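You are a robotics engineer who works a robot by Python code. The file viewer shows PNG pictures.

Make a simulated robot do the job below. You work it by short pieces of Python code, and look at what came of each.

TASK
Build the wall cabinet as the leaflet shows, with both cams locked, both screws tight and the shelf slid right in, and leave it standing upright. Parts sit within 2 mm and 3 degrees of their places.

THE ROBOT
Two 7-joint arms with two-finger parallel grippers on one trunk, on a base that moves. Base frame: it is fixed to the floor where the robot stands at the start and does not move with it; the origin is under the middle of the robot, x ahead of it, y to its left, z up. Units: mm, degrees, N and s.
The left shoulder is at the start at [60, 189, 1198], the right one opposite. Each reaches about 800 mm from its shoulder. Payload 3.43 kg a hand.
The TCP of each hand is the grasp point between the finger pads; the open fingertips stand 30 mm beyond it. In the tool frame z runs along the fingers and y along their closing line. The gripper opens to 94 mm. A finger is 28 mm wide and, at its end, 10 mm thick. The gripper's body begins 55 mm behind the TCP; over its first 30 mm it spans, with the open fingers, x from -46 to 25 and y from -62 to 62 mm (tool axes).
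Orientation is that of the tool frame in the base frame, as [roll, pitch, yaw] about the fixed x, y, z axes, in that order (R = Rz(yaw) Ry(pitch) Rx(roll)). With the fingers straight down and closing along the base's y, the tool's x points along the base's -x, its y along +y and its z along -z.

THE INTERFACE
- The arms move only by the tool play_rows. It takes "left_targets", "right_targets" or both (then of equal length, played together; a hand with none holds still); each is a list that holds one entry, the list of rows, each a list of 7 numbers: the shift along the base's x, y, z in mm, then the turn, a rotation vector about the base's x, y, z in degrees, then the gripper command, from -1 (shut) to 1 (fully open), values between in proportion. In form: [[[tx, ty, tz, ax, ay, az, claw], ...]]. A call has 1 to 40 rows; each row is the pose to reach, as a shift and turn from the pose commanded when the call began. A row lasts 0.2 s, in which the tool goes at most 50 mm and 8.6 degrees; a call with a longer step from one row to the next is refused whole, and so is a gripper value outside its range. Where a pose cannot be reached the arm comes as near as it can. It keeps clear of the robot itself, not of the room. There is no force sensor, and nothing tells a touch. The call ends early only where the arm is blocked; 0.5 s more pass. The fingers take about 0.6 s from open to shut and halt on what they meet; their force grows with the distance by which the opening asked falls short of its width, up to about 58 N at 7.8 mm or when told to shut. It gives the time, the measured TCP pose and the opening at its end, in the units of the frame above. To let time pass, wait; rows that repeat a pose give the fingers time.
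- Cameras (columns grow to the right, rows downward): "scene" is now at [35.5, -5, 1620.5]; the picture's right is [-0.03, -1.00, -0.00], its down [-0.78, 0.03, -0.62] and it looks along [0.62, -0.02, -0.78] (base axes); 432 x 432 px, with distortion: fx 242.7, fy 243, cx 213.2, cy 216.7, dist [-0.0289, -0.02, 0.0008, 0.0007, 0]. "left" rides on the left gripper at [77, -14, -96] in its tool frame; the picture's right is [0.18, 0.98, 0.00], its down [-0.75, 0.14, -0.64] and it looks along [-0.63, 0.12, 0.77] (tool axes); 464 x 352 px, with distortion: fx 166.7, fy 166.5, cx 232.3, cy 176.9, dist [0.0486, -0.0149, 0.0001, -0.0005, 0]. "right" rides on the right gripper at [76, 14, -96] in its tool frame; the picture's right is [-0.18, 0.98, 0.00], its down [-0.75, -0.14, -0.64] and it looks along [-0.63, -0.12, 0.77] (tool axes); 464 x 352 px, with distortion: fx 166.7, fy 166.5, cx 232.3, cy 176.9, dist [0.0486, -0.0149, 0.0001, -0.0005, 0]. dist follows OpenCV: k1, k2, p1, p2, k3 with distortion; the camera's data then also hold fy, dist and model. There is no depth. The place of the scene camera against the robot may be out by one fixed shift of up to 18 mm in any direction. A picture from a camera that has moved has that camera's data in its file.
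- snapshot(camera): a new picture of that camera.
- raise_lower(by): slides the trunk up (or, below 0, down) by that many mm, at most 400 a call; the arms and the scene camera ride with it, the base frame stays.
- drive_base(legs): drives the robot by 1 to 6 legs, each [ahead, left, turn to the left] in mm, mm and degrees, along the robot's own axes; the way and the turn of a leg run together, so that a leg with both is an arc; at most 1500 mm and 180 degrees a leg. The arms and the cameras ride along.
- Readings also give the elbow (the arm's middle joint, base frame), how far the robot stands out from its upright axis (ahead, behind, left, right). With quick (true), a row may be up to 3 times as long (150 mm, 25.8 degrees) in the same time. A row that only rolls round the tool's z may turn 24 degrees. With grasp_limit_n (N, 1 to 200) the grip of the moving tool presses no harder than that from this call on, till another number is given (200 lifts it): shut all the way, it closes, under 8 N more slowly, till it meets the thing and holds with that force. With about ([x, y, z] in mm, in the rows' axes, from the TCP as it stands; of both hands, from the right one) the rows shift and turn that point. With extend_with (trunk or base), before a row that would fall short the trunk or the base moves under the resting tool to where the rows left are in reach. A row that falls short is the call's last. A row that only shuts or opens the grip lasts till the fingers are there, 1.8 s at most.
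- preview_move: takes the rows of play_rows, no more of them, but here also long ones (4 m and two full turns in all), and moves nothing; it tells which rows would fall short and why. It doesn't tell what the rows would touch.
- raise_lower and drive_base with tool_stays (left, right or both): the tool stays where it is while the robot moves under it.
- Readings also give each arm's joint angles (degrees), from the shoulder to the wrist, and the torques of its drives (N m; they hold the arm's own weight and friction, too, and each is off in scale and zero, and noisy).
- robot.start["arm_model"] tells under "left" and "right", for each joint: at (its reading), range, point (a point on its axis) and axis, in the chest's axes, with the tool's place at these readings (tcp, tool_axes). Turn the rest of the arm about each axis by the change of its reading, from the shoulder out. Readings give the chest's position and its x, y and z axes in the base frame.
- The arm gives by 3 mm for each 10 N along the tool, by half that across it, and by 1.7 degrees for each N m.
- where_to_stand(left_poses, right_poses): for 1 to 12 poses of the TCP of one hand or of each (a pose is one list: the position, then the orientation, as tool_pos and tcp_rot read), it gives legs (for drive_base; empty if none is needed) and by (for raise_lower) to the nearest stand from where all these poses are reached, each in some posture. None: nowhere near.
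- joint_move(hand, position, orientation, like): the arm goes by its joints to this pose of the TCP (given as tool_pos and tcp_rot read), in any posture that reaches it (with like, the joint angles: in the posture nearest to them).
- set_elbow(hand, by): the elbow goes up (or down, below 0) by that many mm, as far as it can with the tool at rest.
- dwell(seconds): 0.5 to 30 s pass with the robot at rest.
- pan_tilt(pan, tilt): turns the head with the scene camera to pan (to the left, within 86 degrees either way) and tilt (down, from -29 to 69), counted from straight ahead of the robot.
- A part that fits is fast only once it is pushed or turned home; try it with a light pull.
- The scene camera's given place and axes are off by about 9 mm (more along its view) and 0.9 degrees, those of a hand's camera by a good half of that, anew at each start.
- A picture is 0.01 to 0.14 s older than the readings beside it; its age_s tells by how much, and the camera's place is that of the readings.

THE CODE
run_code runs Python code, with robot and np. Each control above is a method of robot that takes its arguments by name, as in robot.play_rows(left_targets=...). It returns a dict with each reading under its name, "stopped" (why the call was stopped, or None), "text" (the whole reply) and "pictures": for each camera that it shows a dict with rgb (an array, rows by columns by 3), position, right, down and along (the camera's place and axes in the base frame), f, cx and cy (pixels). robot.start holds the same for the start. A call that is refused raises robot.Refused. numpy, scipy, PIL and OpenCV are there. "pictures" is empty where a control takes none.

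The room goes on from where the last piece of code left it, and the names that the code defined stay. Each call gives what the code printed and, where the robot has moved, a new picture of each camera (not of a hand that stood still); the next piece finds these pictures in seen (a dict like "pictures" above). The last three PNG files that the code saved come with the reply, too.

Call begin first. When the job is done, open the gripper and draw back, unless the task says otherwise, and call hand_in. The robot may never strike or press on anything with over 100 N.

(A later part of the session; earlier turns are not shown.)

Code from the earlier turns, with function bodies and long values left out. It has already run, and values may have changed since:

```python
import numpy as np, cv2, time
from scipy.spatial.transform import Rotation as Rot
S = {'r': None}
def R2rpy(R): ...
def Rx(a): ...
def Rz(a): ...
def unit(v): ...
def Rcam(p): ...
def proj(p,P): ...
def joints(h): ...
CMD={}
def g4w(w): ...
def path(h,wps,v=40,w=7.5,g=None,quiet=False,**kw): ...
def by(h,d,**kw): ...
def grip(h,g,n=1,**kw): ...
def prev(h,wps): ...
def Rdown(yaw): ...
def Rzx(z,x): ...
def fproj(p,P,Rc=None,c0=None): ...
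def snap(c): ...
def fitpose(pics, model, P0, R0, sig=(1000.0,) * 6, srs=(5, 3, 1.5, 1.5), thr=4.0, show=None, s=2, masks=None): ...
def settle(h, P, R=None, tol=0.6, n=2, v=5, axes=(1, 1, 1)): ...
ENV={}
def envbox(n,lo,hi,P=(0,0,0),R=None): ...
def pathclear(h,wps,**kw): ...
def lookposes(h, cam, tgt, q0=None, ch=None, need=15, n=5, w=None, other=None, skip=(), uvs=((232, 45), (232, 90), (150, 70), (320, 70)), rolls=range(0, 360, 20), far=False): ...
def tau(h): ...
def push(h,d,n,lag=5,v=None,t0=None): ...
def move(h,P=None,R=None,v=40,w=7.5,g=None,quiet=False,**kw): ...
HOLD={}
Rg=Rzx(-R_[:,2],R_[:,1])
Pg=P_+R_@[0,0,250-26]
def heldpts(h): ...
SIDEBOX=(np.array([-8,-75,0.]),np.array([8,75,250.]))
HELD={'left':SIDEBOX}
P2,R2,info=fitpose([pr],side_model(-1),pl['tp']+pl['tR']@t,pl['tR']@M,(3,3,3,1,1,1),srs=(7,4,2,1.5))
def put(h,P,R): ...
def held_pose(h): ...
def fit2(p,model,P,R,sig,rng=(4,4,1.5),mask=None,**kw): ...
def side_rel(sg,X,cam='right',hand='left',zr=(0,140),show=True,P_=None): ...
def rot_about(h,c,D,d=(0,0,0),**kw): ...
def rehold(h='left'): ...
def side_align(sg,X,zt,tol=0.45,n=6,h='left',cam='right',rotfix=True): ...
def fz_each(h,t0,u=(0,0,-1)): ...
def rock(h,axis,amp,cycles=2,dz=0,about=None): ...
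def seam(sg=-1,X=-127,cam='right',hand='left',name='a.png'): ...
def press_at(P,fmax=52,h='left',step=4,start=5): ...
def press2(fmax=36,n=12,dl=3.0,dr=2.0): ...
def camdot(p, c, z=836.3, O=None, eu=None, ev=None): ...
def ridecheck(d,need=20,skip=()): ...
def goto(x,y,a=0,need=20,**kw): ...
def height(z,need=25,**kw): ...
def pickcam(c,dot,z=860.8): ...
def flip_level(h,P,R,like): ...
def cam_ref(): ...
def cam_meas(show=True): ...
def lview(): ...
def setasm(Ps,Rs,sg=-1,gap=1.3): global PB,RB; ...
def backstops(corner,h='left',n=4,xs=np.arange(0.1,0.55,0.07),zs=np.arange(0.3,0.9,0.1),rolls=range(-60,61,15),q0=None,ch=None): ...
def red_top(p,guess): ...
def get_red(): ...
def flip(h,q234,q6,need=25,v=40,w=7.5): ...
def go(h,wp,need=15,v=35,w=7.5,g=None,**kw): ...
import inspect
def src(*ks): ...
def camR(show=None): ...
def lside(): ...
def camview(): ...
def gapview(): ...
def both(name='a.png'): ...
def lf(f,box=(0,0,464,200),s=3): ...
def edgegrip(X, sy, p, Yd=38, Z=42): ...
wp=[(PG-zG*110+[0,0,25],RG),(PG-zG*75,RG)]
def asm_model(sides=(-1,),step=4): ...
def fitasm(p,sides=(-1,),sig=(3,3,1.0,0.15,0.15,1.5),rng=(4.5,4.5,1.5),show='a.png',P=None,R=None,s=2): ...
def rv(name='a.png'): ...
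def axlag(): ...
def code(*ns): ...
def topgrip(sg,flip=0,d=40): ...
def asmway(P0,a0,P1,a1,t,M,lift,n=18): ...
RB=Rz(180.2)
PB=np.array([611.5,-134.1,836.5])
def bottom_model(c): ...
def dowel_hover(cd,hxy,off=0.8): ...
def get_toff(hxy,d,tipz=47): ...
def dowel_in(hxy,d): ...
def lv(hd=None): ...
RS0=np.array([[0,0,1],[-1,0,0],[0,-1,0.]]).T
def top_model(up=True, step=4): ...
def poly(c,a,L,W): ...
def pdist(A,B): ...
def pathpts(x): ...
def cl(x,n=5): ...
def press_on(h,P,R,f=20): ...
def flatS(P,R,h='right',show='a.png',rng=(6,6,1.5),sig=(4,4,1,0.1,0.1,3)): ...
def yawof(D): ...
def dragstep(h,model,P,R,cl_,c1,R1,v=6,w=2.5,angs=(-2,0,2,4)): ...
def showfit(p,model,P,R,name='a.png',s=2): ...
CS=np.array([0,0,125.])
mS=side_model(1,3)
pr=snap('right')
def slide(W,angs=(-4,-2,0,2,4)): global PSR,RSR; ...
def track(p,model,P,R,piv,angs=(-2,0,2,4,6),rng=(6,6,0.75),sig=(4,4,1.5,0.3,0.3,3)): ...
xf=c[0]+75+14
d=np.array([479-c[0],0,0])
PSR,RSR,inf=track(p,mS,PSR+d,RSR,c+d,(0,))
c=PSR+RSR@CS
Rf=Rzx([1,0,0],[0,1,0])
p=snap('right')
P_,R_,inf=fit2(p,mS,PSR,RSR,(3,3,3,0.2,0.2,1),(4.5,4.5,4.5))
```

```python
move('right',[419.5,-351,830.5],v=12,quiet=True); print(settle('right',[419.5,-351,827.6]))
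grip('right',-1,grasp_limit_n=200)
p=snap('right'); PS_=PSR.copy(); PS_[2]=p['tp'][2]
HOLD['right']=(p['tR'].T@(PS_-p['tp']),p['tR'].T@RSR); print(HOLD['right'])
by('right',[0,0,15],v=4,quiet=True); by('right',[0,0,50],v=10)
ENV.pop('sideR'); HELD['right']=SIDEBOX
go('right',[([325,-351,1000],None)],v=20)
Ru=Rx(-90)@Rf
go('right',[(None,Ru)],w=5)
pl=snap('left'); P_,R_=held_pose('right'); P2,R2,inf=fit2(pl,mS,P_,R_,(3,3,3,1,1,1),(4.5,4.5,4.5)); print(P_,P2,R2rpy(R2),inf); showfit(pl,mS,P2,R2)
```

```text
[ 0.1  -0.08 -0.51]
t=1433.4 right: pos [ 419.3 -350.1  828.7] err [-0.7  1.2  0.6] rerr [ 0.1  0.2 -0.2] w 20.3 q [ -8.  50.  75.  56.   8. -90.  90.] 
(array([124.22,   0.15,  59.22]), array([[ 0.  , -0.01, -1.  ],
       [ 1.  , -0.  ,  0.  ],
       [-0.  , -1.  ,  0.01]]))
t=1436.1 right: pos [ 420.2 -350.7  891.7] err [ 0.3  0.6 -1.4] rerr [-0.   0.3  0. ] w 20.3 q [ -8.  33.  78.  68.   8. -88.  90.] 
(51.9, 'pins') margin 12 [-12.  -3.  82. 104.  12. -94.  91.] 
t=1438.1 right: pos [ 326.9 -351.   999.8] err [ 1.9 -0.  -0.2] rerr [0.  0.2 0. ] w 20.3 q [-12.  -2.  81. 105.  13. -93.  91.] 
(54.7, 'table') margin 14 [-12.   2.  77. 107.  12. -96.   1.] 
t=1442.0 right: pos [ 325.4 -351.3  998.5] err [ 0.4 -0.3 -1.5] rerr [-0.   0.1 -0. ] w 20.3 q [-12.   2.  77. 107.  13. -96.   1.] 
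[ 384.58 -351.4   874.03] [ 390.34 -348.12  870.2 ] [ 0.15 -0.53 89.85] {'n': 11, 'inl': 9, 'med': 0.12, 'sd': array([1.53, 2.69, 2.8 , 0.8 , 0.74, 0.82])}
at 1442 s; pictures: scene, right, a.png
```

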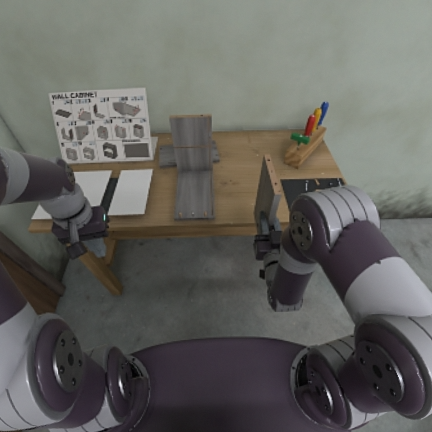

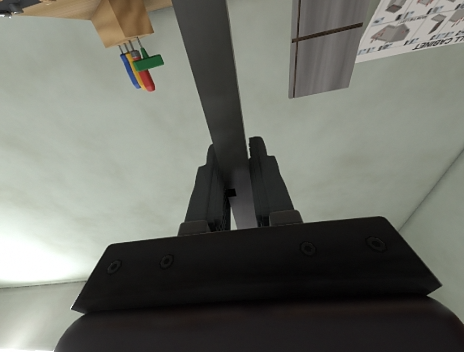

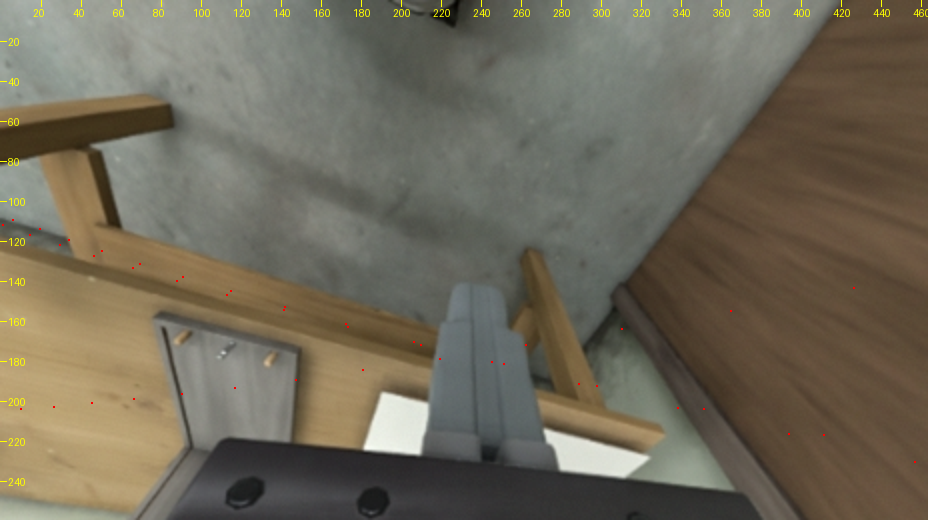

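```python
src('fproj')
_fproj=fproj
def fproj(p,P,R=None,c=None):
    u=_fproj(p,P,R,c); Rr=Rcam(p) if R is None else R; cc=p['position'] if c is None else c
    x=(np.array(P,float).reshape(-1,3)-cc)@Rr; r2=(x[:,0]**2+x[:,1]**2)/np.maximum(x[:,2],1e-3)**2
    bad=r2>(3.6 if p['h']!='scene' else 2.5)
    if bad.any(): u=u.copy(); u[bad]=np.array([p['cx'],p['cy']])+p['f']*x[bad,:2]/np.maximum(x[bad,2:],1e-3)
    return u
height(1270)
go('right',[([330,-260,1000],None)],v=25)
P_,R_=held_pose('right'); Rg=Rzx(-R_[:,2],-R_[:,1]); Pg=P_+R_@[0,0,250-34]; print(Pg,R2rpy(Rg))
wp=[([290,-60,1180],Rdown(-70)),(Pg+[0,0,85],Rdown(-150)),(Pg+[0,0,85],Rg)]; go('left',wp,g=g4w(50),w=8)
pl=snap('left'); P2,R2,inf=fit2(pl,mS,P_,R_,(3,3,3,1,1,1),(4.5,4.5,4.5)); print(P_+R_@[0,0,250],P2+R2@[0,0,250],R2rpy(R2),inf); showfit(pl,mS,P2,R2)
```

```text
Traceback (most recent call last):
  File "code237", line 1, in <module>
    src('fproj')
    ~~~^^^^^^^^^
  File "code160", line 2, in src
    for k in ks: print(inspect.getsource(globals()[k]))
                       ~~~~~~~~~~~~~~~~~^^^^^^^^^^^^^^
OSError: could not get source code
at 1442 s; pictures: none, as the robot has not moved
```

```python
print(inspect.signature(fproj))
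_fproj=fproj
def fproj(p,P,R=None,c=None):
    u=_fproj(p,P,R,c); Rr=Rcam(p) if R is None else R; cc=p['position'] if c is None else c
    x=(np.array(P,float).reshape(-1,3)-cc)@Rr; r2=(x[:,0]**2+x[:,1]**2)/np.maximum(x[:,2],1e-3)**2
    bad=r2>(3.6 if p['h']!='scene' else 2.5)
    if bad.any(): u=u.copy(); u[bad]=np.array([p['cx'],p['cy']])+p['f']*x[bad,:2]/np.maximum(x[bad,2:],1e-3)
    return u
print(fproj(pl,PB[None]),proj(pl,PB))
height(1270)
go('right',[([330,-260,1000],None)],v=25)
P_,R_=held_pose('right'); Rg=Rzx(-R_[:,2],-R_[:,1]); Pg=P_+R_@[0,0,250-34]; print(Pg,R2rpy(Rg))
wp=[([290,-60,1180],Rdown(-70)),(Pg+[0,0,85],Rdown(-150)),(Pg+[0,0,85],Rg)]; go('left',wp,g=g4w(50),w=8)
pl=snap('left'); P2,R2,inf=fit2(pl,mS,P_,R_,(3,3,3,1,1,1),(4.5,4.5,4.5)); print(P_+R_@[0,0,250],P2+R2@[0,0,250],R2rpy(R2),inf); showfit(pl,mS,P2,R2)
```

```text
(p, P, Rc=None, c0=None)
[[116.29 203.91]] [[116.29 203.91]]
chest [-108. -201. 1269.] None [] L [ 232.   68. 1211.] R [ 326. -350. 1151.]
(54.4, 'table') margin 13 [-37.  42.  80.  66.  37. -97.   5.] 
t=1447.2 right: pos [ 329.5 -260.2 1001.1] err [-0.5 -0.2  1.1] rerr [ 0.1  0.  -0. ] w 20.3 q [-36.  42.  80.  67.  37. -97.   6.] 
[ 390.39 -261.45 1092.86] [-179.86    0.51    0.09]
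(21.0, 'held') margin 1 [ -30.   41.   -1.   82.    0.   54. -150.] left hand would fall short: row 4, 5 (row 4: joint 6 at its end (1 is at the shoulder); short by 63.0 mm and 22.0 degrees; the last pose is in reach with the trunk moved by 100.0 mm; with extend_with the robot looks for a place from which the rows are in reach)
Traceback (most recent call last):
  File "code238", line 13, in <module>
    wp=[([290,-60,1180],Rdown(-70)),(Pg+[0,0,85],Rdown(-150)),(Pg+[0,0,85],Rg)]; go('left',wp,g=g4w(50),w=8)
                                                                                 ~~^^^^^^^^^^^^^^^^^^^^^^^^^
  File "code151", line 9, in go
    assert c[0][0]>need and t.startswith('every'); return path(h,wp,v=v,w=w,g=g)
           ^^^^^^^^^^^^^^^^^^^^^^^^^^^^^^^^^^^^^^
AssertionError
at 1447 s; pictures: scene, right, left
```

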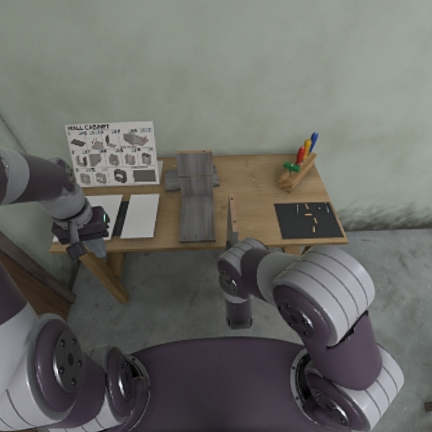

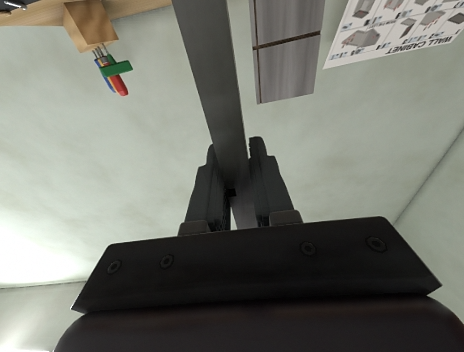

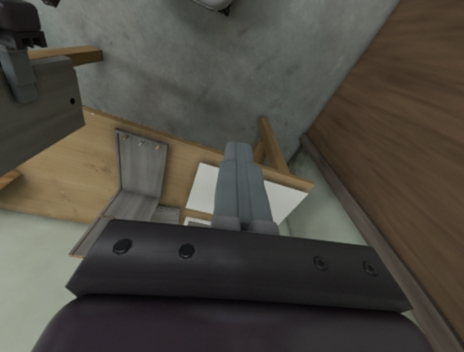

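```python
go('right',[([305,-255,965],None)],v=15)
P_,R_=held_pose('right'); Rg=Rzx(-R_[:,2],-R_[:,1]); Pg=P_+R_@[0,0,250-34]; print(Pg,R2rpy(Rg))
wp=[([290,-60,1150],Rdown(-70)),(Pg+[0,0,85],Rdown(-150)),(Pg+[0,0,85],Rg)]; go('left',wp,g=g4w(50),w=8)
pl=snap('left'); P2,R2,inf=fit2(pl,mS,P_,R_,(3,3,3,1,1,1),(4.5,4.5,4.5)); print(P_+R_@[0,0,250],P2+R2@[0,0,250],R2rpy(R2),inf); showfit(pl,mS,P2,R2)
```

```text
(26.6, 'table') margin 15 [-42.  52.  80.  60.  43. -99.   8.] 
t=1448.4 right: pos [ 302.8 -254.7  963.6] err [-2.2  0.3 -1.4] rerr [-0.1 -0.1 -0. ] w 20.3 q [-42.  51.  80.  61.  43. -99.   8.] 
[ 364.3  -255.37 1055.95] [-179.99    0.47    0.17]
(21.5, 'held') margin 1 [ -31.   50.  -12.   89.    0.   54. -149.] left hand would fall short: row 5 (row 5: joint 6, 7 at its end (1 is at the shoulder); short by 2.0 mm and 37.0 degrees; another posture of the arm reaches the last pose; with extend_with the robot looks for a place from which the rows are in reach)
Traceback (most recent call last):
  File "code239", line 3, in <module>
    wp=[([290,-60,1150],Rdown(-70)),(Pg+[0,0,85],Rdown(-150)),(Pg+[0,0,85],Rg)]; go('left',wp,g=g4w(50),w=8)
                                                                                 ~~^^^^^^^^^^^^^^^^^^^^^^^^^
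  File "code151", line 9, in go
    assert c[0][0]>need and t.startswith('every'); return path(h,wp,v=v,w=w,g=g)
           ^^^^^^^^^^^^^^^^^^^^^^^^^^^^^^^^^^^^^^
AssertionError
at 1448 s; pictures: scene, right
```

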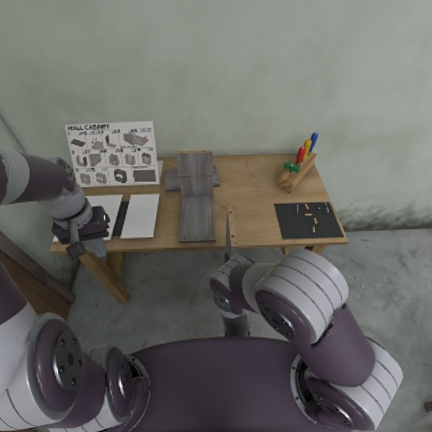

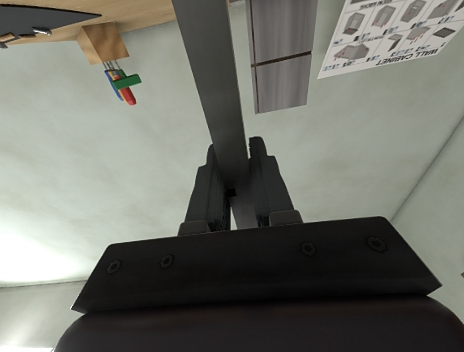

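```python
height(1312,tool_stays='right')
P_,R_=held_pose('right'); Rg=Rzx(-R_[:,2],-R_[:,1]); Pg=P_+R_@[0,0,250-34]; print(Pg,R2rpy(Rg),joints('right'))
go('left',[([300,-60,1160],Rdown(-90))],g=g4w(50),w=8)
go('left',[(Pg+[0,0,88],Rg)],w=8)
pl=snap('left'); P2,R2,inf=fit2(pl,mS,P_,R_,(3,3,3,1,1,1),(4.5,4.5,4.5)); print(P_+R_@[0,0,250],P2+R2@[0,0,250],R2rpy(R2),inf); showfit(pl,mS,P2,R2)
```

```text
chest [-108. -198. 1312.] None [] L [ 232.   71. 1253.] R [ 305. -255.  965.]
[ 366.09 -255.76 1058.  ] [-179.95    0.49    0.12] [-41.7  63.1  77.6  50.   42.6 -97.8   7.4]
(117.5, 'arm') margin 9 [ -9.  20.  15. 112.  -0.  34. -81.] 
t=1452.9 left: pos [ 299.5  -61.7 1159.3] err [-0.5 -1.7 -0.7] rerr [-0.1  0.2 -0.2] w 49.8 q [ -9.  20.  16. 111.   0.  34. -82.] 
(26.0, 'held') margin 5 [ -31.   44.    7.   80.    0.   50. -149.] 
t=1456.4 left: pos [ 365.5 -257.3 1146.8] err [-0.6 -1.6  0.8] rerr [ 0.  -0.1 -0.1] w 49.8 q [ -31.   43.    8.   79.    0.   50. -149.] 
[ 366.39 -255.8  1092.  ] [ 365.78 -256.91 1089.61] [ 0.43 -0.17 90.14] {'n': 284, 'inl': 263, 'med': 0.09, 'sd': array([0.12, 0.14, 0.41, 0.04, 0.04, 0.06])}
at 1456 s; pictures: scene, right, left, a.png
```

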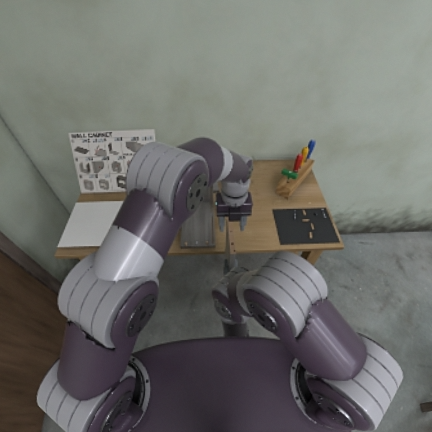

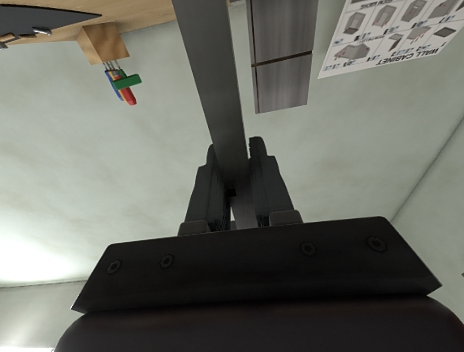

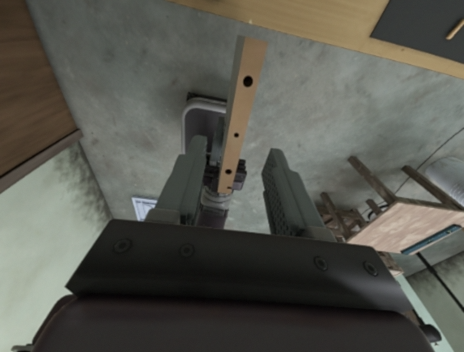

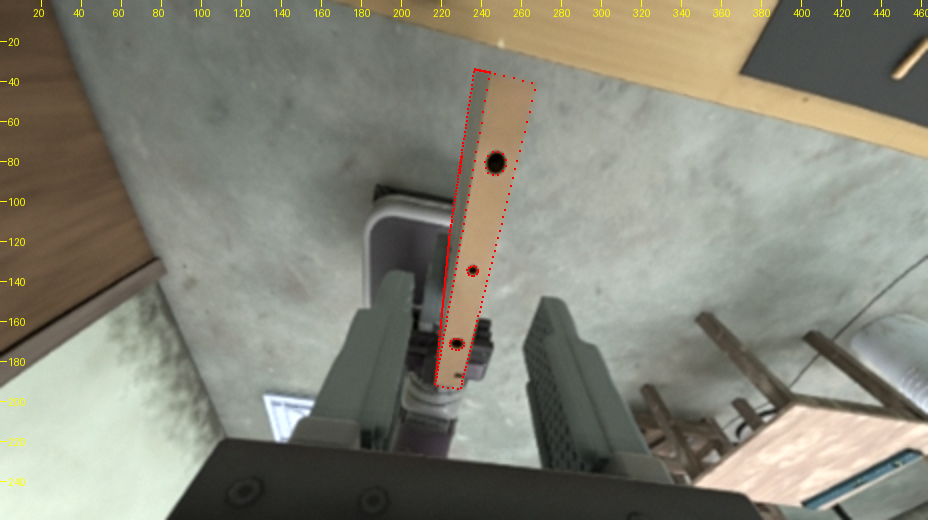

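```python
Rg=Rzx(-R2[:,2],-R2[:,1]); Pg=P2+R2@[0,-4,250-28]
move('left',Pg,Rg,v=12,quiet=True); print(settle('left',Pg))
grip('left',-1,grasp_limit_n=200); assert 18<S['r']['left_grip_width']<22
pl=snap('left'); HOLD['left']=(pl['tR'].T@(P2-pl['tp']),pl['tR'].T@R2); HELD['left']=SIDEBOX; HELD.pop('right')
grip('right',g4w(60),4,quiet=True); by('right',[-62,0,0],v=12,quiet=True)
go('right',[([235,-380,965],None)],need=8,v=20)
go('left',[([366,-200,1130],Rdown(-135)),([366,-160,1150],Rdown(-90))],w=6,v=20)
pl=snap('left'); pr=snap('right'); P_,R_=held_pose('left')
P2,R2,info=fitpose([pr,pl],mS,P_,R_,(3,3,3,1,1,1),srs=(5,3,2,1.5),show='a.png'); print(P_,R2rpy(R_),P2,R2rpy(R2),info)
```

```text
[-0.   -0.73 -0.15]
t=1459.9 left: pos [ 369.8 -257.8 1061.1] err [-0.4 -1.3  0.7] rerr [-0.1  0.3 -0. ] w 19.9 q [ -31.   52.   11.   75.    0.   42. -150.] 
!! None ["right hand out of reach, approached as far as the arm can: row 6 (row 6: the arm would meet the robot's body; short by 11.0 mm and 0.0 degrees)"]
t=1463.7 right: pos [ 252.8 -256.3  965.6] err [0. 0. 0.] rerr [0. 0. 0.] w 60.1 q [ -54.   82.   37.   93.   59. -108.   27.] 
Traceback (most recent call last):
  File "code241", line 5, in <module>
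    grip('right',g4w(60),4,quiet=True); by('right',[-62,0,0],v=12,quiet=True)
                                        ~~^^^^^^^^^^^^^^^^^^^^^^^^^^^^^^^^^^^
RuntimeError: move did not complete
at 1464 s; pictures: scene, right, left
```

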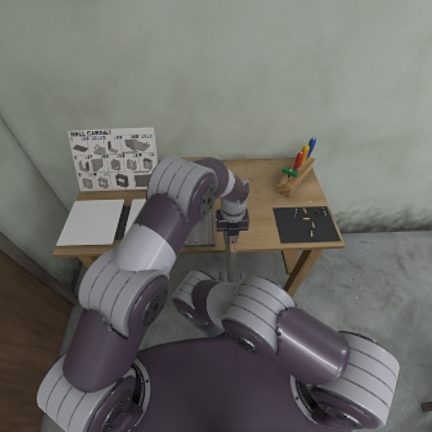

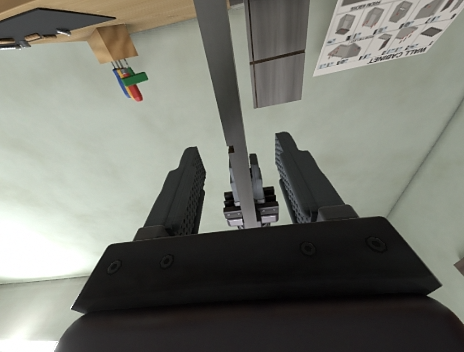

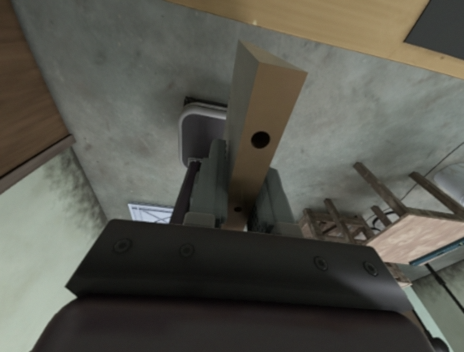

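```python
go('left',[([395,-235,1100],None),([400,-150,1140],None)],need=5,v=12)
go('right',[([290,-380,975],None)],need=20,v=20)
go('left',[([380,-150,1150],Rdown(-90))],w=6,v=20)
pl=snap('left'); pr=snap('right'); P_,R_=held_pose('left')
P2,R2,info=fitpose([pr,pl],mS,P_,R_,(3,3,3,1,1,1),srs=(5,3,2,1.5),show='a.png'); print(P_,R2rpy(R_),P2,R2rpy(R2),info)
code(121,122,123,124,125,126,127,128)
```

```text
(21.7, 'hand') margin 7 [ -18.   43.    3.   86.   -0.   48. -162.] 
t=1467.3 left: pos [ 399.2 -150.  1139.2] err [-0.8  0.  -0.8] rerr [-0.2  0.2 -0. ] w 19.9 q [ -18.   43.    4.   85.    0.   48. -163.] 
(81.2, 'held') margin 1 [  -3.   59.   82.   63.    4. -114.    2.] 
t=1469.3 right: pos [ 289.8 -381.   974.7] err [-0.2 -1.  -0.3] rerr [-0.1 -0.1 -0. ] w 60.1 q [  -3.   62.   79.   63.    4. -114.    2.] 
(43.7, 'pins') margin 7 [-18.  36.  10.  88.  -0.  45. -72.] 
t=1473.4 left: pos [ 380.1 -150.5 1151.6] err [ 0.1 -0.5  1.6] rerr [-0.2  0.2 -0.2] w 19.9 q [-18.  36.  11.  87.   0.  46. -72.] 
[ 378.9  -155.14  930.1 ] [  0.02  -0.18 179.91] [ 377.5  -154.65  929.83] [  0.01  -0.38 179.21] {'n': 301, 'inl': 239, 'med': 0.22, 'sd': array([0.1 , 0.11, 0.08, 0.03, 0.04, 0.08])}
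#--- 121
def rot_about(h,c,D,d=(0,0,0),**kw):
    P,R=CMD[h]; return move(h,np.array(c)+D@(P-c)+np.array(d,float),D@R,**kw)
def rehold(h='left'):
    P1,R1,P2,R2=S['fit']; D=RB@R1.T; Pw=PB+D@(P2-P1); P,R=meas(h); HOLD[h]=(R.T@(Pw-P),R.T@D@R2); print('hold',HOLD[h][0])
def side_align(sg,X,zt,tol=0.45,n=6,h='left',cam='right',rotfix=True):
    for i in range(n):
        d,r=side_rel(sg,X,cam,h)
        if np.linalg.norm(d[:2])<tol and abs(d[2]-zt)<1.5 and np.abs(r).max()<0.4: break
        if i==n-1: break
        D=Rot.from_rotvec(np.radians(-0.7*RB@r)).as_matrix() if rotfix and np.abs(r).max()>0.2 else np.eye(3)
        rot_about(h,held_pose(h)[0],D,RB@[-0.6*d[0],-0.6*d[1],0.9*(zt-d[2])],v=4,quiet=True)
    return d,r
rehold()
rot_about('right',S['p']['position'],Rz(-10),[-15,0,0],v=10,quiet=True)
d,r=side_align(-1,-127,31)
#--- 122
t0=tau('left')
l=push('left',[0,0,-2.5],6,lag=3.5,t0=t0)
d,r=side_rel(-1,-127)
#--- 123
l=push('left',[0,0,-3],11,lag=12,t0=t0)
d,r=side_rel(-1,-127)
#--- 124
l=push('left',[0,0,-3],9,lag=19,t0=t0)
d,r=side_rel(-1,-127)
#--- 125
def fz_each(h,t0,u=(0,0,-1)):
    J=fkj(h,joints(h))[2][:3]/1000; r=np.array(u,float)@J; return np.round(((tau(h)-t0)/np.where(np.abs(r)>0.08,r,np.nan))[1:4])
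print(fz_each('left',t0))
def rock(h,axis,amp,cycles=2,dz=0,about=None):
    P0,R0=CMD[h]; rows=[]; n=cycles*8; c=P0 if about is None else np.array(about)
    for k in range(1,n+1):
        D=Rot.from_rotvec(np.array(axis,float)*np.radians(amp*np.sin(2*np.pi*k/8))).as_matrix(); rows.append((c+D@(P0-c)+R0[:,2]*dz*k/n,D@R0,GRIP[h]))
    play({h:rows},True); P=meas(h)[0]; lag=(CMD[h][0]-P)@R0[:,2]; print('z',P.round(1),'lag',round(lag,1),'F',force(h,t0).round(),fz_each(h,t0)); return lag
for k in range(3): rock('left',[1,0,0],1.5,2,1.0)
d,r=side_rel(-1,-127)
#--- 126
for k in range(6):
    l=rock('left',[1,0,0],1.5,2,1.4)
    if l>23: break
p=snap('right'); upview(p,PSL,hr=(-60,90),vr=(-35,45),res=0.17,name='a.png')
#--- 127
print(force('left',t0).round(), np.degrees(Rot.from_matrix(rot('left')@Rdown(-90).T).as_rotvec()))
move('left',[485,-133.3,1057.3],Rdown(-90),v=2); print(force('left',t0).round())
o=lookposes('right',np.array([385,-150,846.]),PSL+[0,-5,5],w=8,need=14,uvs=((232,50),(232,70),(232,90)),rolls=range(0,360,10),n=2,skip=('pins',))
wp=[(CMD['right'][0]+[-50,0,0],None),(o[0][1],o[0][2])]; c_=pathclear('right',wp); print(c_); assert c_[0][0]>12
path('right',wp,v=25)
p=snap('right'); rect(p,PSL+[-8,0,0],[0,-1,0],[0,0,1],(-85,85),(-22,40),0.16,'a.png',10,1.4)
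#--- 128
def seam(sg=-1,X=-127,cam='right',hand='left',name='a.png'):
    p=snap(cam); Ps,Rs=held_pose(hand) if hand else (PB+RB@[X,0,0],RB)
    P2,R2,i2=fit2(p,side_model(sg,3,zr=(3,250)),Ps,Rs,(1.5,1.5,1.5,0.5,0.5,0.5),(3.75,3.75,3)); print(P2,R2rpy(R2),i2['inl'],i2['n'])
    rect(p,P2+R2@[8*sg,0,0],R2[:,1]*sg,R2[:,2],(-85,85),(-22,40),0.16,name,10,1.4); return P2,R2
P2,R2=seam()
at 1473 s; pictures: scene, right, left, a.png
```

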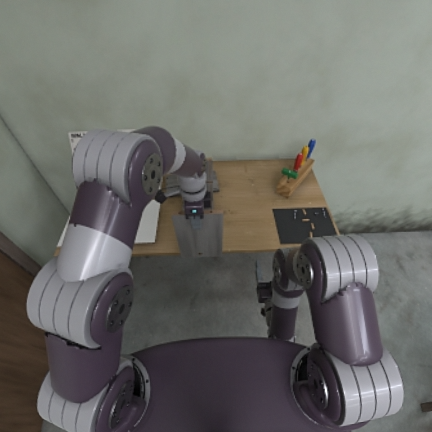

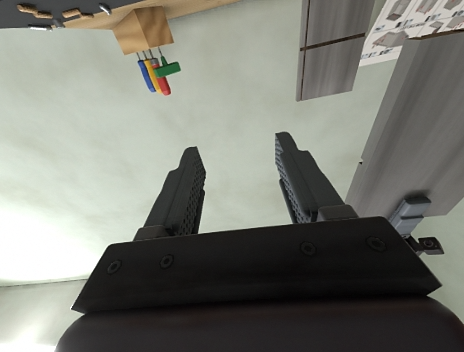

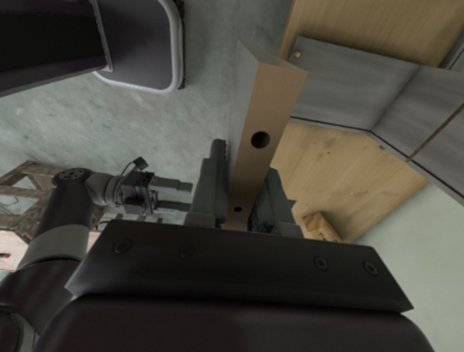

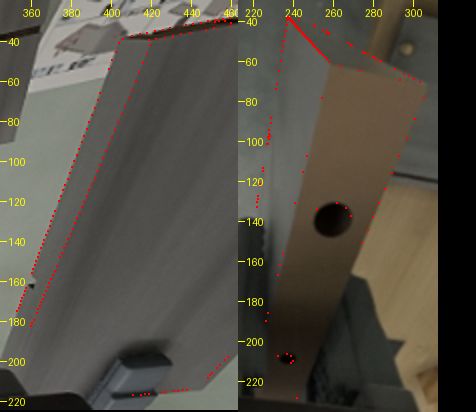

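```python
grip('right',g4w(8),2,quiet=True); by('right',[20,-40,40],quiet=True)
goto(50,-230)
PSL=PB+RB@[127,0,0]
move('left',*put('left',PSL+[0,0,125],RB),quiet=True); height(1260,need=15)
move('left',*put('left',PSL+[0,0,48],RB),v=10)
o=lookposes('right',np.array([360,-255,900.]),PSL+[0,-25,20],w=8,need=18,uvs=((232,60),(232,80)),rolls=range(0,360,10),n=3)
for k in range(min(3,len(o))): wp=[(o[k][1]+[-30,-60,60],o[k][2]),(o[k][1],o[k][2])]; print(pathclear('right',wp),prev('right',wp))
```

```text
base [  45.4 -229.2    0. ] None [] L [ 538. -182. 1152.] R [ 468. -449. 1014.]
chest [  52. -231. 1261.] None [] L [ 486. -130. 1135.] R [ 469. -448.  965.]
t=1481.5 left: pos [ 487.2 -128.1 1104.5] err [ 1.2  1.3 -1.5] rerr [-0.1 -0.4 -0. ] w 19.9 q [-13.  23.  18. 101.   0.  37. -77.] 
   43 [ 411. -148.  911.] z [ 0.8   0.51 -0.32] x [ 0.35 -0.83 -0.44] [-51.  55.  64.  77.  17. -86. -58.] (34.1, 'held') (232, 60)
   42 [ 405. -145.  901.] z [ 0.81  0.5  -0.31] x [ 0.43 -0.86 -0.28] [-53.  57.  64.  74.  20. -87. -67.] (39.6, 'held') (232, 60)
   42 [ 411. -148.  893.] z [ 0.84  0.43 -0.33] x [ 0.38 -0.9  -0.21] [-55.  59.  62.  73.  26. -83. -71.] (33.6, 'held') (232, 80)
((34.1, 'held'), 'ikerr', 0.0, 'margin', 2, array([-51.,  50.,  72.,  70.,  17., -83., -59.])) right hand would fall short: row 2 (row 2: the arm would meet the robot's body; short by 60.0 mm and 18.0 degrees; another posture of the arm reaches the last pose; with extend_with the robot looks for a place from which the rows are in reach)
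((39.6, 'held'), 'ikerr', 0.0, 'margin', 1, array([-53.,  53.,  72.,  67.,  20., -84., -68.])) right hand would fall short: row 2 (row 2: the arm would meet the robot's body; short by 59.0 mm and 19.0 degrees; another posture of the arm reaches the last pose; with extend_with the robot looks for a place from which the rows are in reach)
((33.6, 'held'), 'ikerr', 0.0, 'margin', 2, array([-55.,  55.,  70.,  67.,  26., -81., -72.])) right hand would fall short: row 2 (row 2: the arm would meet the robot's body; short by 63.0 mm and 22.0 degrees; another posture of the arm reaches the last pose; with extend_with the robot looks for a place from which the rows are in reach)
at 1482 s; pictures: scene, right, left
```

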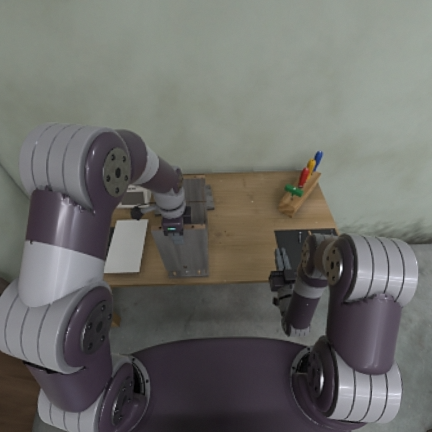

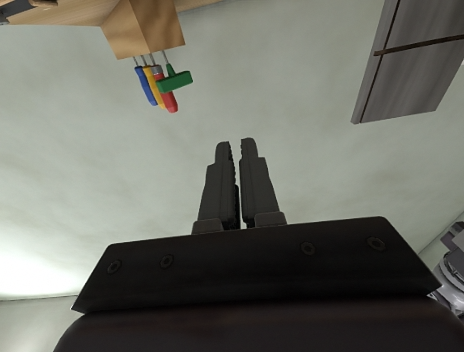

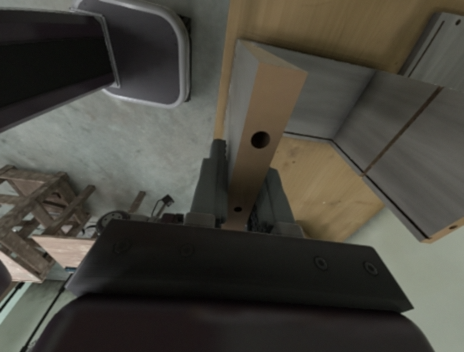

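```python
def golook(h,cam,tgt,via=(-30,-60,60),need=15,w=8,nmax=14,run=True,**kw):
    o=lookposes(h,np.array(cam,float),np.array(tgt,float),w=w,need=need,n=0,**kw)
    for c in o[:nmax]:
        wp=([(c[1]+via,c[2])] if via is not None else [])+[(c[1],c[2])]; pc=pathclear(h,wp,w=w,skip=kw.get('skip',()))
        if pc[0][0]>need-2 and pc[2]<2 and prev(h,wp).startswith('every'):
            print('look',c[1].round(),c[2][:,2].round(2),c[2][:,0].round(2),pc[0],pc[5],c[5])
            if run: path(h,wp,v=30,quiet=True)
            return c
    print('no pose of',len(o)); return None
c=golook('right',[365,-260,900],PSL+[0,-25,20],uvs=((232,60),(232,85),(170,70),(300,70)),rolls=range(0,360,15),nmax=25)
if c is not None: d,r=side_rel(1,127)
```

```text
look [ 418. -157.  927.] [ 0.5   0.75 -0.44] [ 0.01 -0.51 -0.86] (35.7, 'held') [-28.  41.  71.  77. -27. -72. -21.] (170, 70)
rel [ 1.12  0.25 48.73] rot [ 0.2   0.27 -0.09] | side 118 / 122 [0.28 0.18 0.08] bottom 280 / 345 [-0.31 -1.54 -0.46] | kin [-0.68 -0.63 46.62]
at 1485 s; pictures: scene, right, a.png
```

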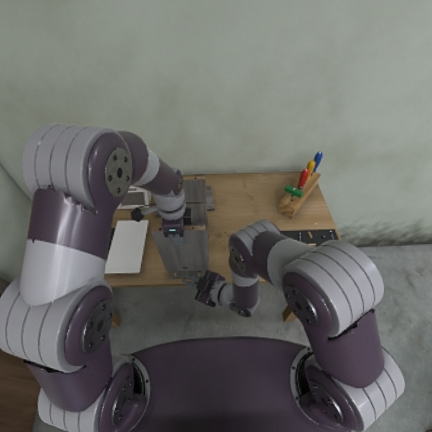

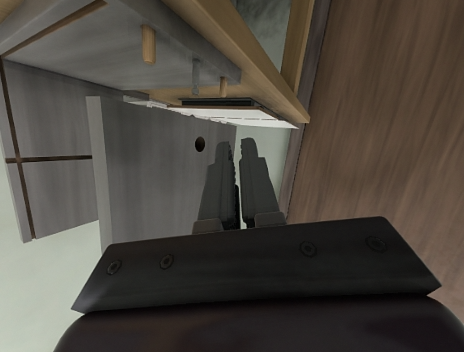

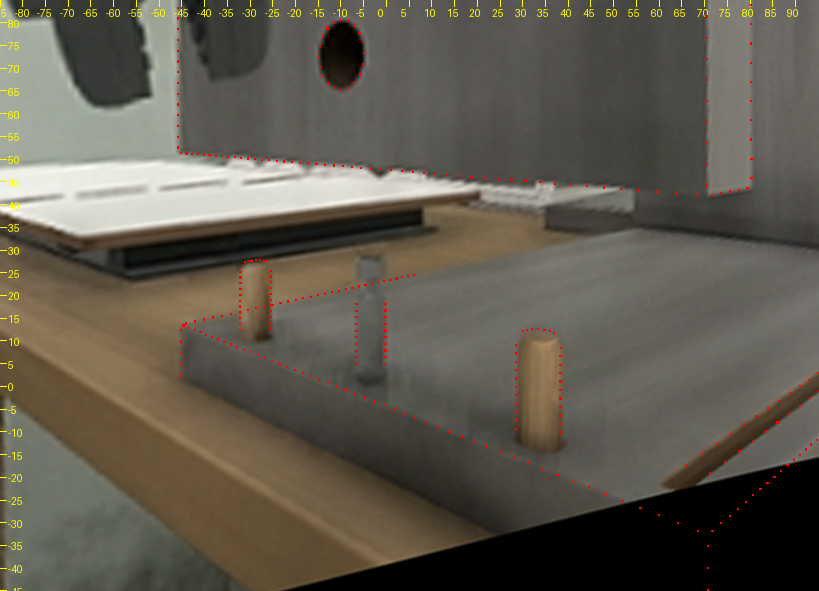

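```python
rehold()
cpos=S['p']['position']; D=Rot.from_rotvec(unit([-0.75,0.66,0])*np.radians(9)).as_matrix(); P,R=CMD['right']
go('right',[(cpos+D@(P-cpos)+[-12,-5,0],D@R)],v=10,w=4)
d,r=side_align(1,127,31)
```

```text
hold [ -4.89  -1.53 219.37]
(33.6, 'held') margin 23 [-29.  40.  71.  77. -25. -62. -19.] 
t=1486.1 right: pos [ 408.3 -160.7  907.4] err [ 0.3 -1.1 -1.8] rerr [0.  0.1 0.1] w 7.8 q [-29.  40.  70.  77. -26. -62. -19.] 
rel [ 0.28 -0.41 48.65] rot [ 0.12  0.09 -0.08] | side 68 / 78 [0.85 0.36 0.15] bottom 386 / 427 [-1.01 -1.31  0.7 ] | kin [ 1.07  0.21 48.68]
rel [ 0.83  0.24 32.62] rot [ 0.2  -0.   -0.17] | side 100 / 102 [0.45 0.24 0.14] bottom 316 / 375 [-0.98 -1.28  0.94] | kin [ 1.24  0.65 32.57]
rel [-0.48  0.87 31.16] rot [ 0.18 -0.16 -0.09] | side 109 / 109 [0.41 0.22 0.13] bottom 316 / 367 [-0.94 -1.3   0.85] | kin [-0.14  0.93 31.67]
rel [-0.87  0.87 31.33] rot [ 0.2  -0.11 -0.12] | side 100 / 102 [0.43 0.23 0.14] bottom 320 / 382 [-1.   -1.27  0.92] | kin [-0.49  0.91 31.88]
rel [ 0.15 -1.49 31.2 ] rot [-0.32 -0.02  0.01] | side 101 / 104 [0.42 0.23 0.14] bottom 323 / 383 [-1.08 -1.3   0.91] | kin [ 1.36 -1.15 31.32]
rel [ 0.66  1.27 31.17] rot [ 0.23 -0.16 -0.19] | side 104 / 107 [0.43 0.23 0.13] bottom 314 / 373 [-0.85 -1.17  0.79] | kin [ 0.9   2.11 31.46]
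at 1490 s; pictures: scene, right, left, a.png
```

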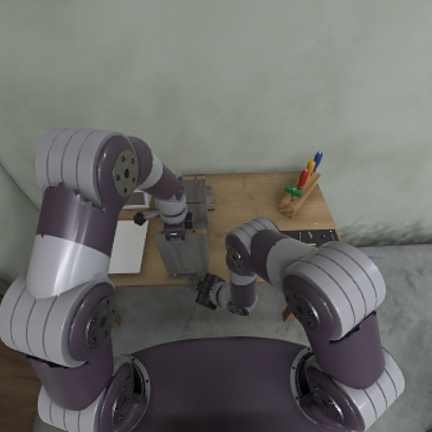

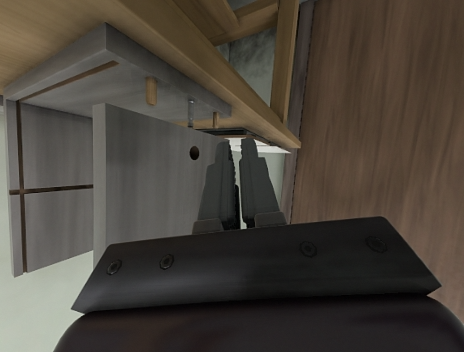

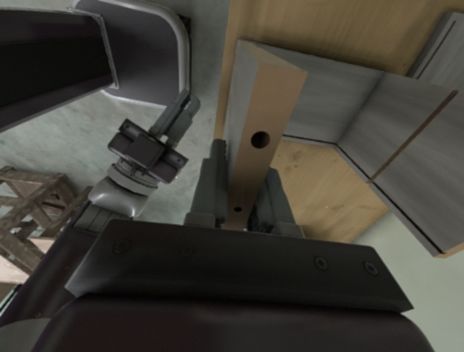

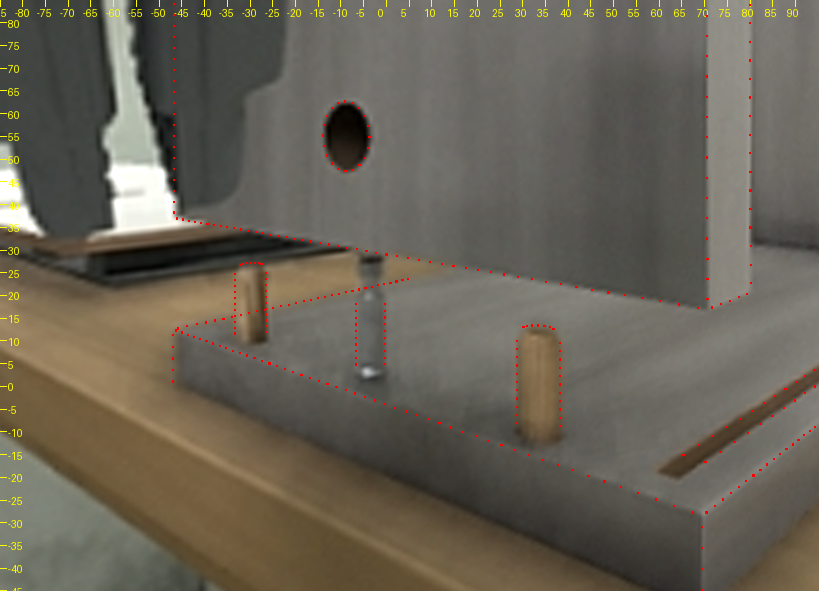

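```python
for i in range(7):
    if np.linalg.norm(d[:2])<0.55: break
    by('left',RB@[-0.45*d[0],-0.45*d[1],0],v=2,quiet=True); d,r=side_rel(1,127,show=False)
assert np.linalg.norm(d[:2])<0.8
t0=tau('left')
for k in range(7):
    l=push('left',[0,0,-2.5],1,lag=3.5,t0=t0); d,r=side_rel(1,127,show=(k==6))
    if l>3.5: break
d,r=side_rel(1,127)
```

```text
rel [ 1.13  0.27 30.15] rot [ 0.21 -0.19 -0.18] | side 102 / 104 [0.41 0.22 0.13] bottom 321 / 375 [-1.11 -1.35  0.97] | kin [ 1.35  0.65 30.88]
rel [ 0.9   0.11 30.2 ] rot [ 0.23 -0.17 -0.22] | side 110 / 111 [0.41 0.22 0.13] bottom 319 / 374 [-1.04 -1.32  1.  ] | kin [ 1.2   0.62 31.03]
rel [-0.43  0.22 30.2 ] rot [ 0.24 -0.31 -0.22] | side 110 / 113 [0.41 0.22 0.13] bottom 316 / 375 [-0.96 -1.22  0.87] | kin [-0.11 -0.15 29.31]
cmd 2.5 went 1.0 lag -1.4 pos [ 487.5 -129.7 1084.1] F [-0.  1.  1.] w 19.9
rel [-0.81  0.62 28.51] rot [ 0.21 -0.31 -0.07] | side 113 / 114 [0.42 0.22 0.13] bottom 318 / 375 [-1.05 -1.33  0.88] | kin [-0.3   1.37 28.29]
cmd 2.5 went 1.8 lag -0.6 pos [ 486.5 -129.1 1082.4] F [-1.  1.  1.] w 19.9
rel [-0.3  -0.01 26.02] rot [ 0.24 -0.1  -0.09] | side 119 / 122 [0.38 0.21 0.13] bottom 326 / 377 [-1.22 -1.38  1.  ] | kin [ 0.56  0.77 26.53]
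cmd 2.5 went 2.7 lag -0.8 pos [ 486.1 -128.8 1079.7] F [-3.  1.  1.] w 19.9
rel [-0.21 -0.   23.55] rot [ 0.31 -0.24 -0.17] | side 129 / 130 [0.34 0.2  0.12] bottom 316 / 359 [-1.25 -1.36  1.01] | kin [ 1.48  0.75 23.89]
cmd 2.5 went 2.3 lag -0.6 pos [ 486.7 -128.7 1077.4] F [-0.  3.  1.] w 19.9
rel [ 0.06  0.18 21.26] rot [ 0.3  -0.26 -0.24] | side 129 / 131 [0.35 0.21 0.13] bottom 287 / 334 [-1.08 -1.28  0.94] | kin [ 0.92  0.55 21.57]
cmd 2.5 went 2.7 lag -0.8 pos [ 485.4 -129.3 1074.8] F [-1.  3.  2.] w 19.9
rel [ 0.17  0.18 18.79] rot [ 0.21  0.02 -0.23] | side 134 / 134 [0.36 0.21 0.14] bottom 289 / 333 [-1.17 -1.26  1.01] | kin [ 1.61  0.75 18.89]
cmd 2.5 went 1.6 lag 0.2 pos [ 485.2 -127.9 1073.2] F [-2.  2. -1.] w 19.9
rel [ 0.67  0.28 16.82] rot [ 0.27 -0.01 -0.15] | side 132 / 133 [0.35 0.21 0.14] bottom 302 / 335 [-0.72 -1.15  0.91] | kin [ 1.74 -0.51 17.33]
cmd 2.5 went 0.1 lag 2.6 pos [ 485.6 -128.6 1073.1] F [-3.  2. -5.] w 19.9
rel [ 0.03  0.01 15.84] rot [ 0.21 -0.   -0.01] | side 133 / 137 [0.33 0.2  0.13] bottom 291 / 327 [-1.07 -1.32  1.07] | kin [ 1.58  0.2  17.23]
rel [-0.03 -0.12 15.81] rot [ 0.19  0.03 -0.03] | side 134 / 136 [0.33 0.2  0.13] bottom 295 / 325 [-1.07 -1.37  1.12] | kin [ 1.58  0.2  17.23]
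at 1496 s; pictures: scene, left, a.png
```

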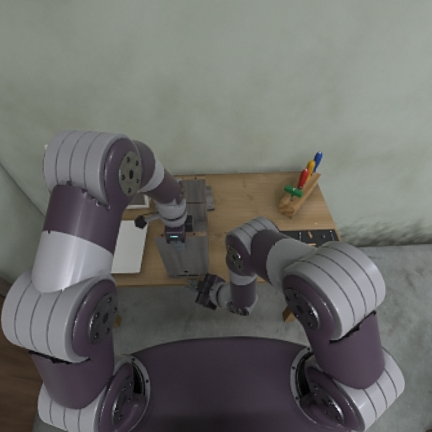

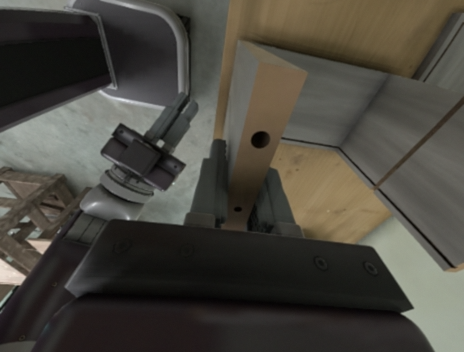

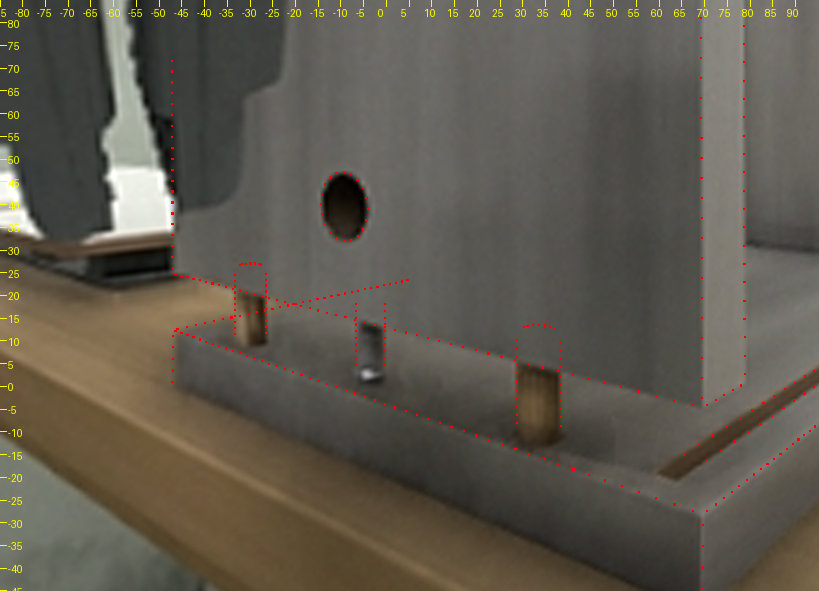

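```python
l=push('left',[0,0,-3],8,lag=12,t0=t0)
d,r=side_rel(1,127,show=False)
try:
    for k in range(10):
        l=rock('left',[1,0,0],1.5,2,1.4 if l>13 else 3.0)
        d,r=side_rel(1,127,show=False)
        if l>19 or d[2]<1.5: break
except RuntimeError: pass
d,r=side_rel(1,127)
```

```text
cmd 3.0 went 2.0 lag 3.5 pos [ 486.7 -128.6 1071.1] F [ -1.   2. -11.] w 19.9
cmd 6.0 went 2.7 lag 5.9 pos [ 485.9 -128.6 1070.4] F [ -0.  -0. -16.] w 19.9
cmd 9.0 went 3.9 lag 7.6 pos [ 486.  -129.6 1069.1] F [  1.   1. -21.] w 19.9
cmd 12.0 went 3.3 lag 11.2 pos [ 485.6 -129.3 1069.7] F [ -1.   1. -24.] w 19.9
cmd 15.0 went 5.7 lag 11.8 pos [ 486.3 -129.5 1067.3] F [  1.   0. -30.] w 19.9
cmd 18.0 went 6.5 lag 14.1 pos [ 486.1 -130.4 1066.6] F [ -3.   0. -34.] w 19.9
rel [ 0.76 -0.09 10.21] rot [-0.03  0.18 -0.11] | side 133 / 139 [0.31 0.19 0.14] bottom 262 / 299 [-0.67 -2.15 -0.36] | kin [ 0.62  1.06 10.75]
z [ 486.3 -129.9 1064.7] lag 13.6 F [ -1.   0. -34.] [31. 34. 30.]
rel [ 0.13 -0.52  8.45] rot [-0.06  0.16 -0.06] | side 137 / 138 [0.33 0.2  0.15] bottom 272 / 299 [-1.19 -2.34 -0.13] | kin [-0.43  1.54  8.86]
z [ 486.9 -129.3 1063. ] lag 13.2 F [ -4.   3. -33.] [31. 34. 34.]
rel [ 0.29 -0.25  7.41] rot [ 0.08  0.08 -0.09] | side 145 / 146 [0.32 0.19 0.15] bottom 268 / 282 [-1.08 -2.32 -0.17] | kin [-0.52  1.43  7.11]
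z [ 486.3 -129.9 1062.8] lag 14.5 F [ -1.   1. -34.] [32. 33. 33.]
rel [ 0.36 -0.27  6.78] rot [ 0.12  0.08 -0.27] | side 146 / 148 [0.31 0.19 0.15] bottom 272 / 297 [-1.18 -2.31 -0.16] | kin [0.16 2.24 6.95]
z [ 486.1 -129.  1060.8] lag 13.9 F [ -3.   2. -35.] [33. 35. 35.]
rel [ 0.51 -0.29  6.09] rot [-0.07  0.02 -0.09] | side 145 / 146 [0.33 0.19 0.15] bottom 281 / 299 [-1.07 -2.3  -0.18] | kin [-0.28  1.04  5.  ]
z [ 486.7 -130.1 1060.8] lag 15.2 F [  1.   1. -35.] [32. 32. 28.]
rel [ 0.76 -0.04  5.64] rot [ 0.11 -0.05 -0.05] | side 154 / 155 [0.3  0.18 0.14] bottom 276 / 293 [-0.68 -2.13 -0.45] | kin [-0.21  3.16  4.95]
z [ 486.5 -130.  1059. ] lag 14.9 F [ -4.   2. -36.] [34. 37. 38.]
rel [ 0.26 -0.33  4.99] rot [ 0.08  0.1  -0.14] | side 151 / 151 [0.3  0.19 0.15] bottom 269 / 287 [-1.12 -2.39 -0.19] | kin [-0.46  2.23  3.14]
z [ 486.3 -130.5 1058.6] lag 15.9 F [ -1.   3. -36.] [33. 34. 32.]
rel [0.63 0.31 4.89] rot [ 0.1  -0.07 -0.08] | side 149 / 151 [0.31 0.19 0.15] bottom 273 / 288 [-0.91 -1.86 -0.51] | kin [0.35 3.79 2.78]
z [ 485.9 -129.6 1057.8] lag 16.4 F [ -1.   2. -39.] [37. 39. 36.]
rel [0.51 0.17 4.58] rot [0.06 0.11 0.07] | side 147 / 148 [0.32 0.19 0.16] bottom 256 / 274 [-0.93 -1.81 -0.56] | kin [0.19 1.74 1.91]
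z [ 485.7 -129.8 1057.3] lag 17.3 F [ -3.   2. -39.] [36. 39. 38.]
rel [1.03 0.31 4.49] rot [ 0.13  0.09 -0.13] | side 152 / 153 [0.32 0.19 0.16] bottom 260 / 290 [-0.54 -1.91 -0.7 ] | kin [0.36 2.02 1.43]
z [ 486.5 -130.  1055.1] lag 16.6 F [ -1.   1. -39.] [37. 37. 37.]
rel [0.66 0.03 4.  ] rot [ 0.08  0.12 -0.13] | side 145 / 145 [0.31 0.2  0.16] bottom 257 / 271 [-0.68 -1.98 -0.65] | kin [-0.44  2.15 -0.74]
rel [0.8  0.35 4.06] rot [ 0.08  0.15 -0.09] | side 153 / 153 [0.31 0.19 0.15] bottom 257 / 277 [-0.56 -1.85 -0.79] | kin [-0.44  2.15 -0.74]
at 1534 s; pictures: scene, left, a.png
```

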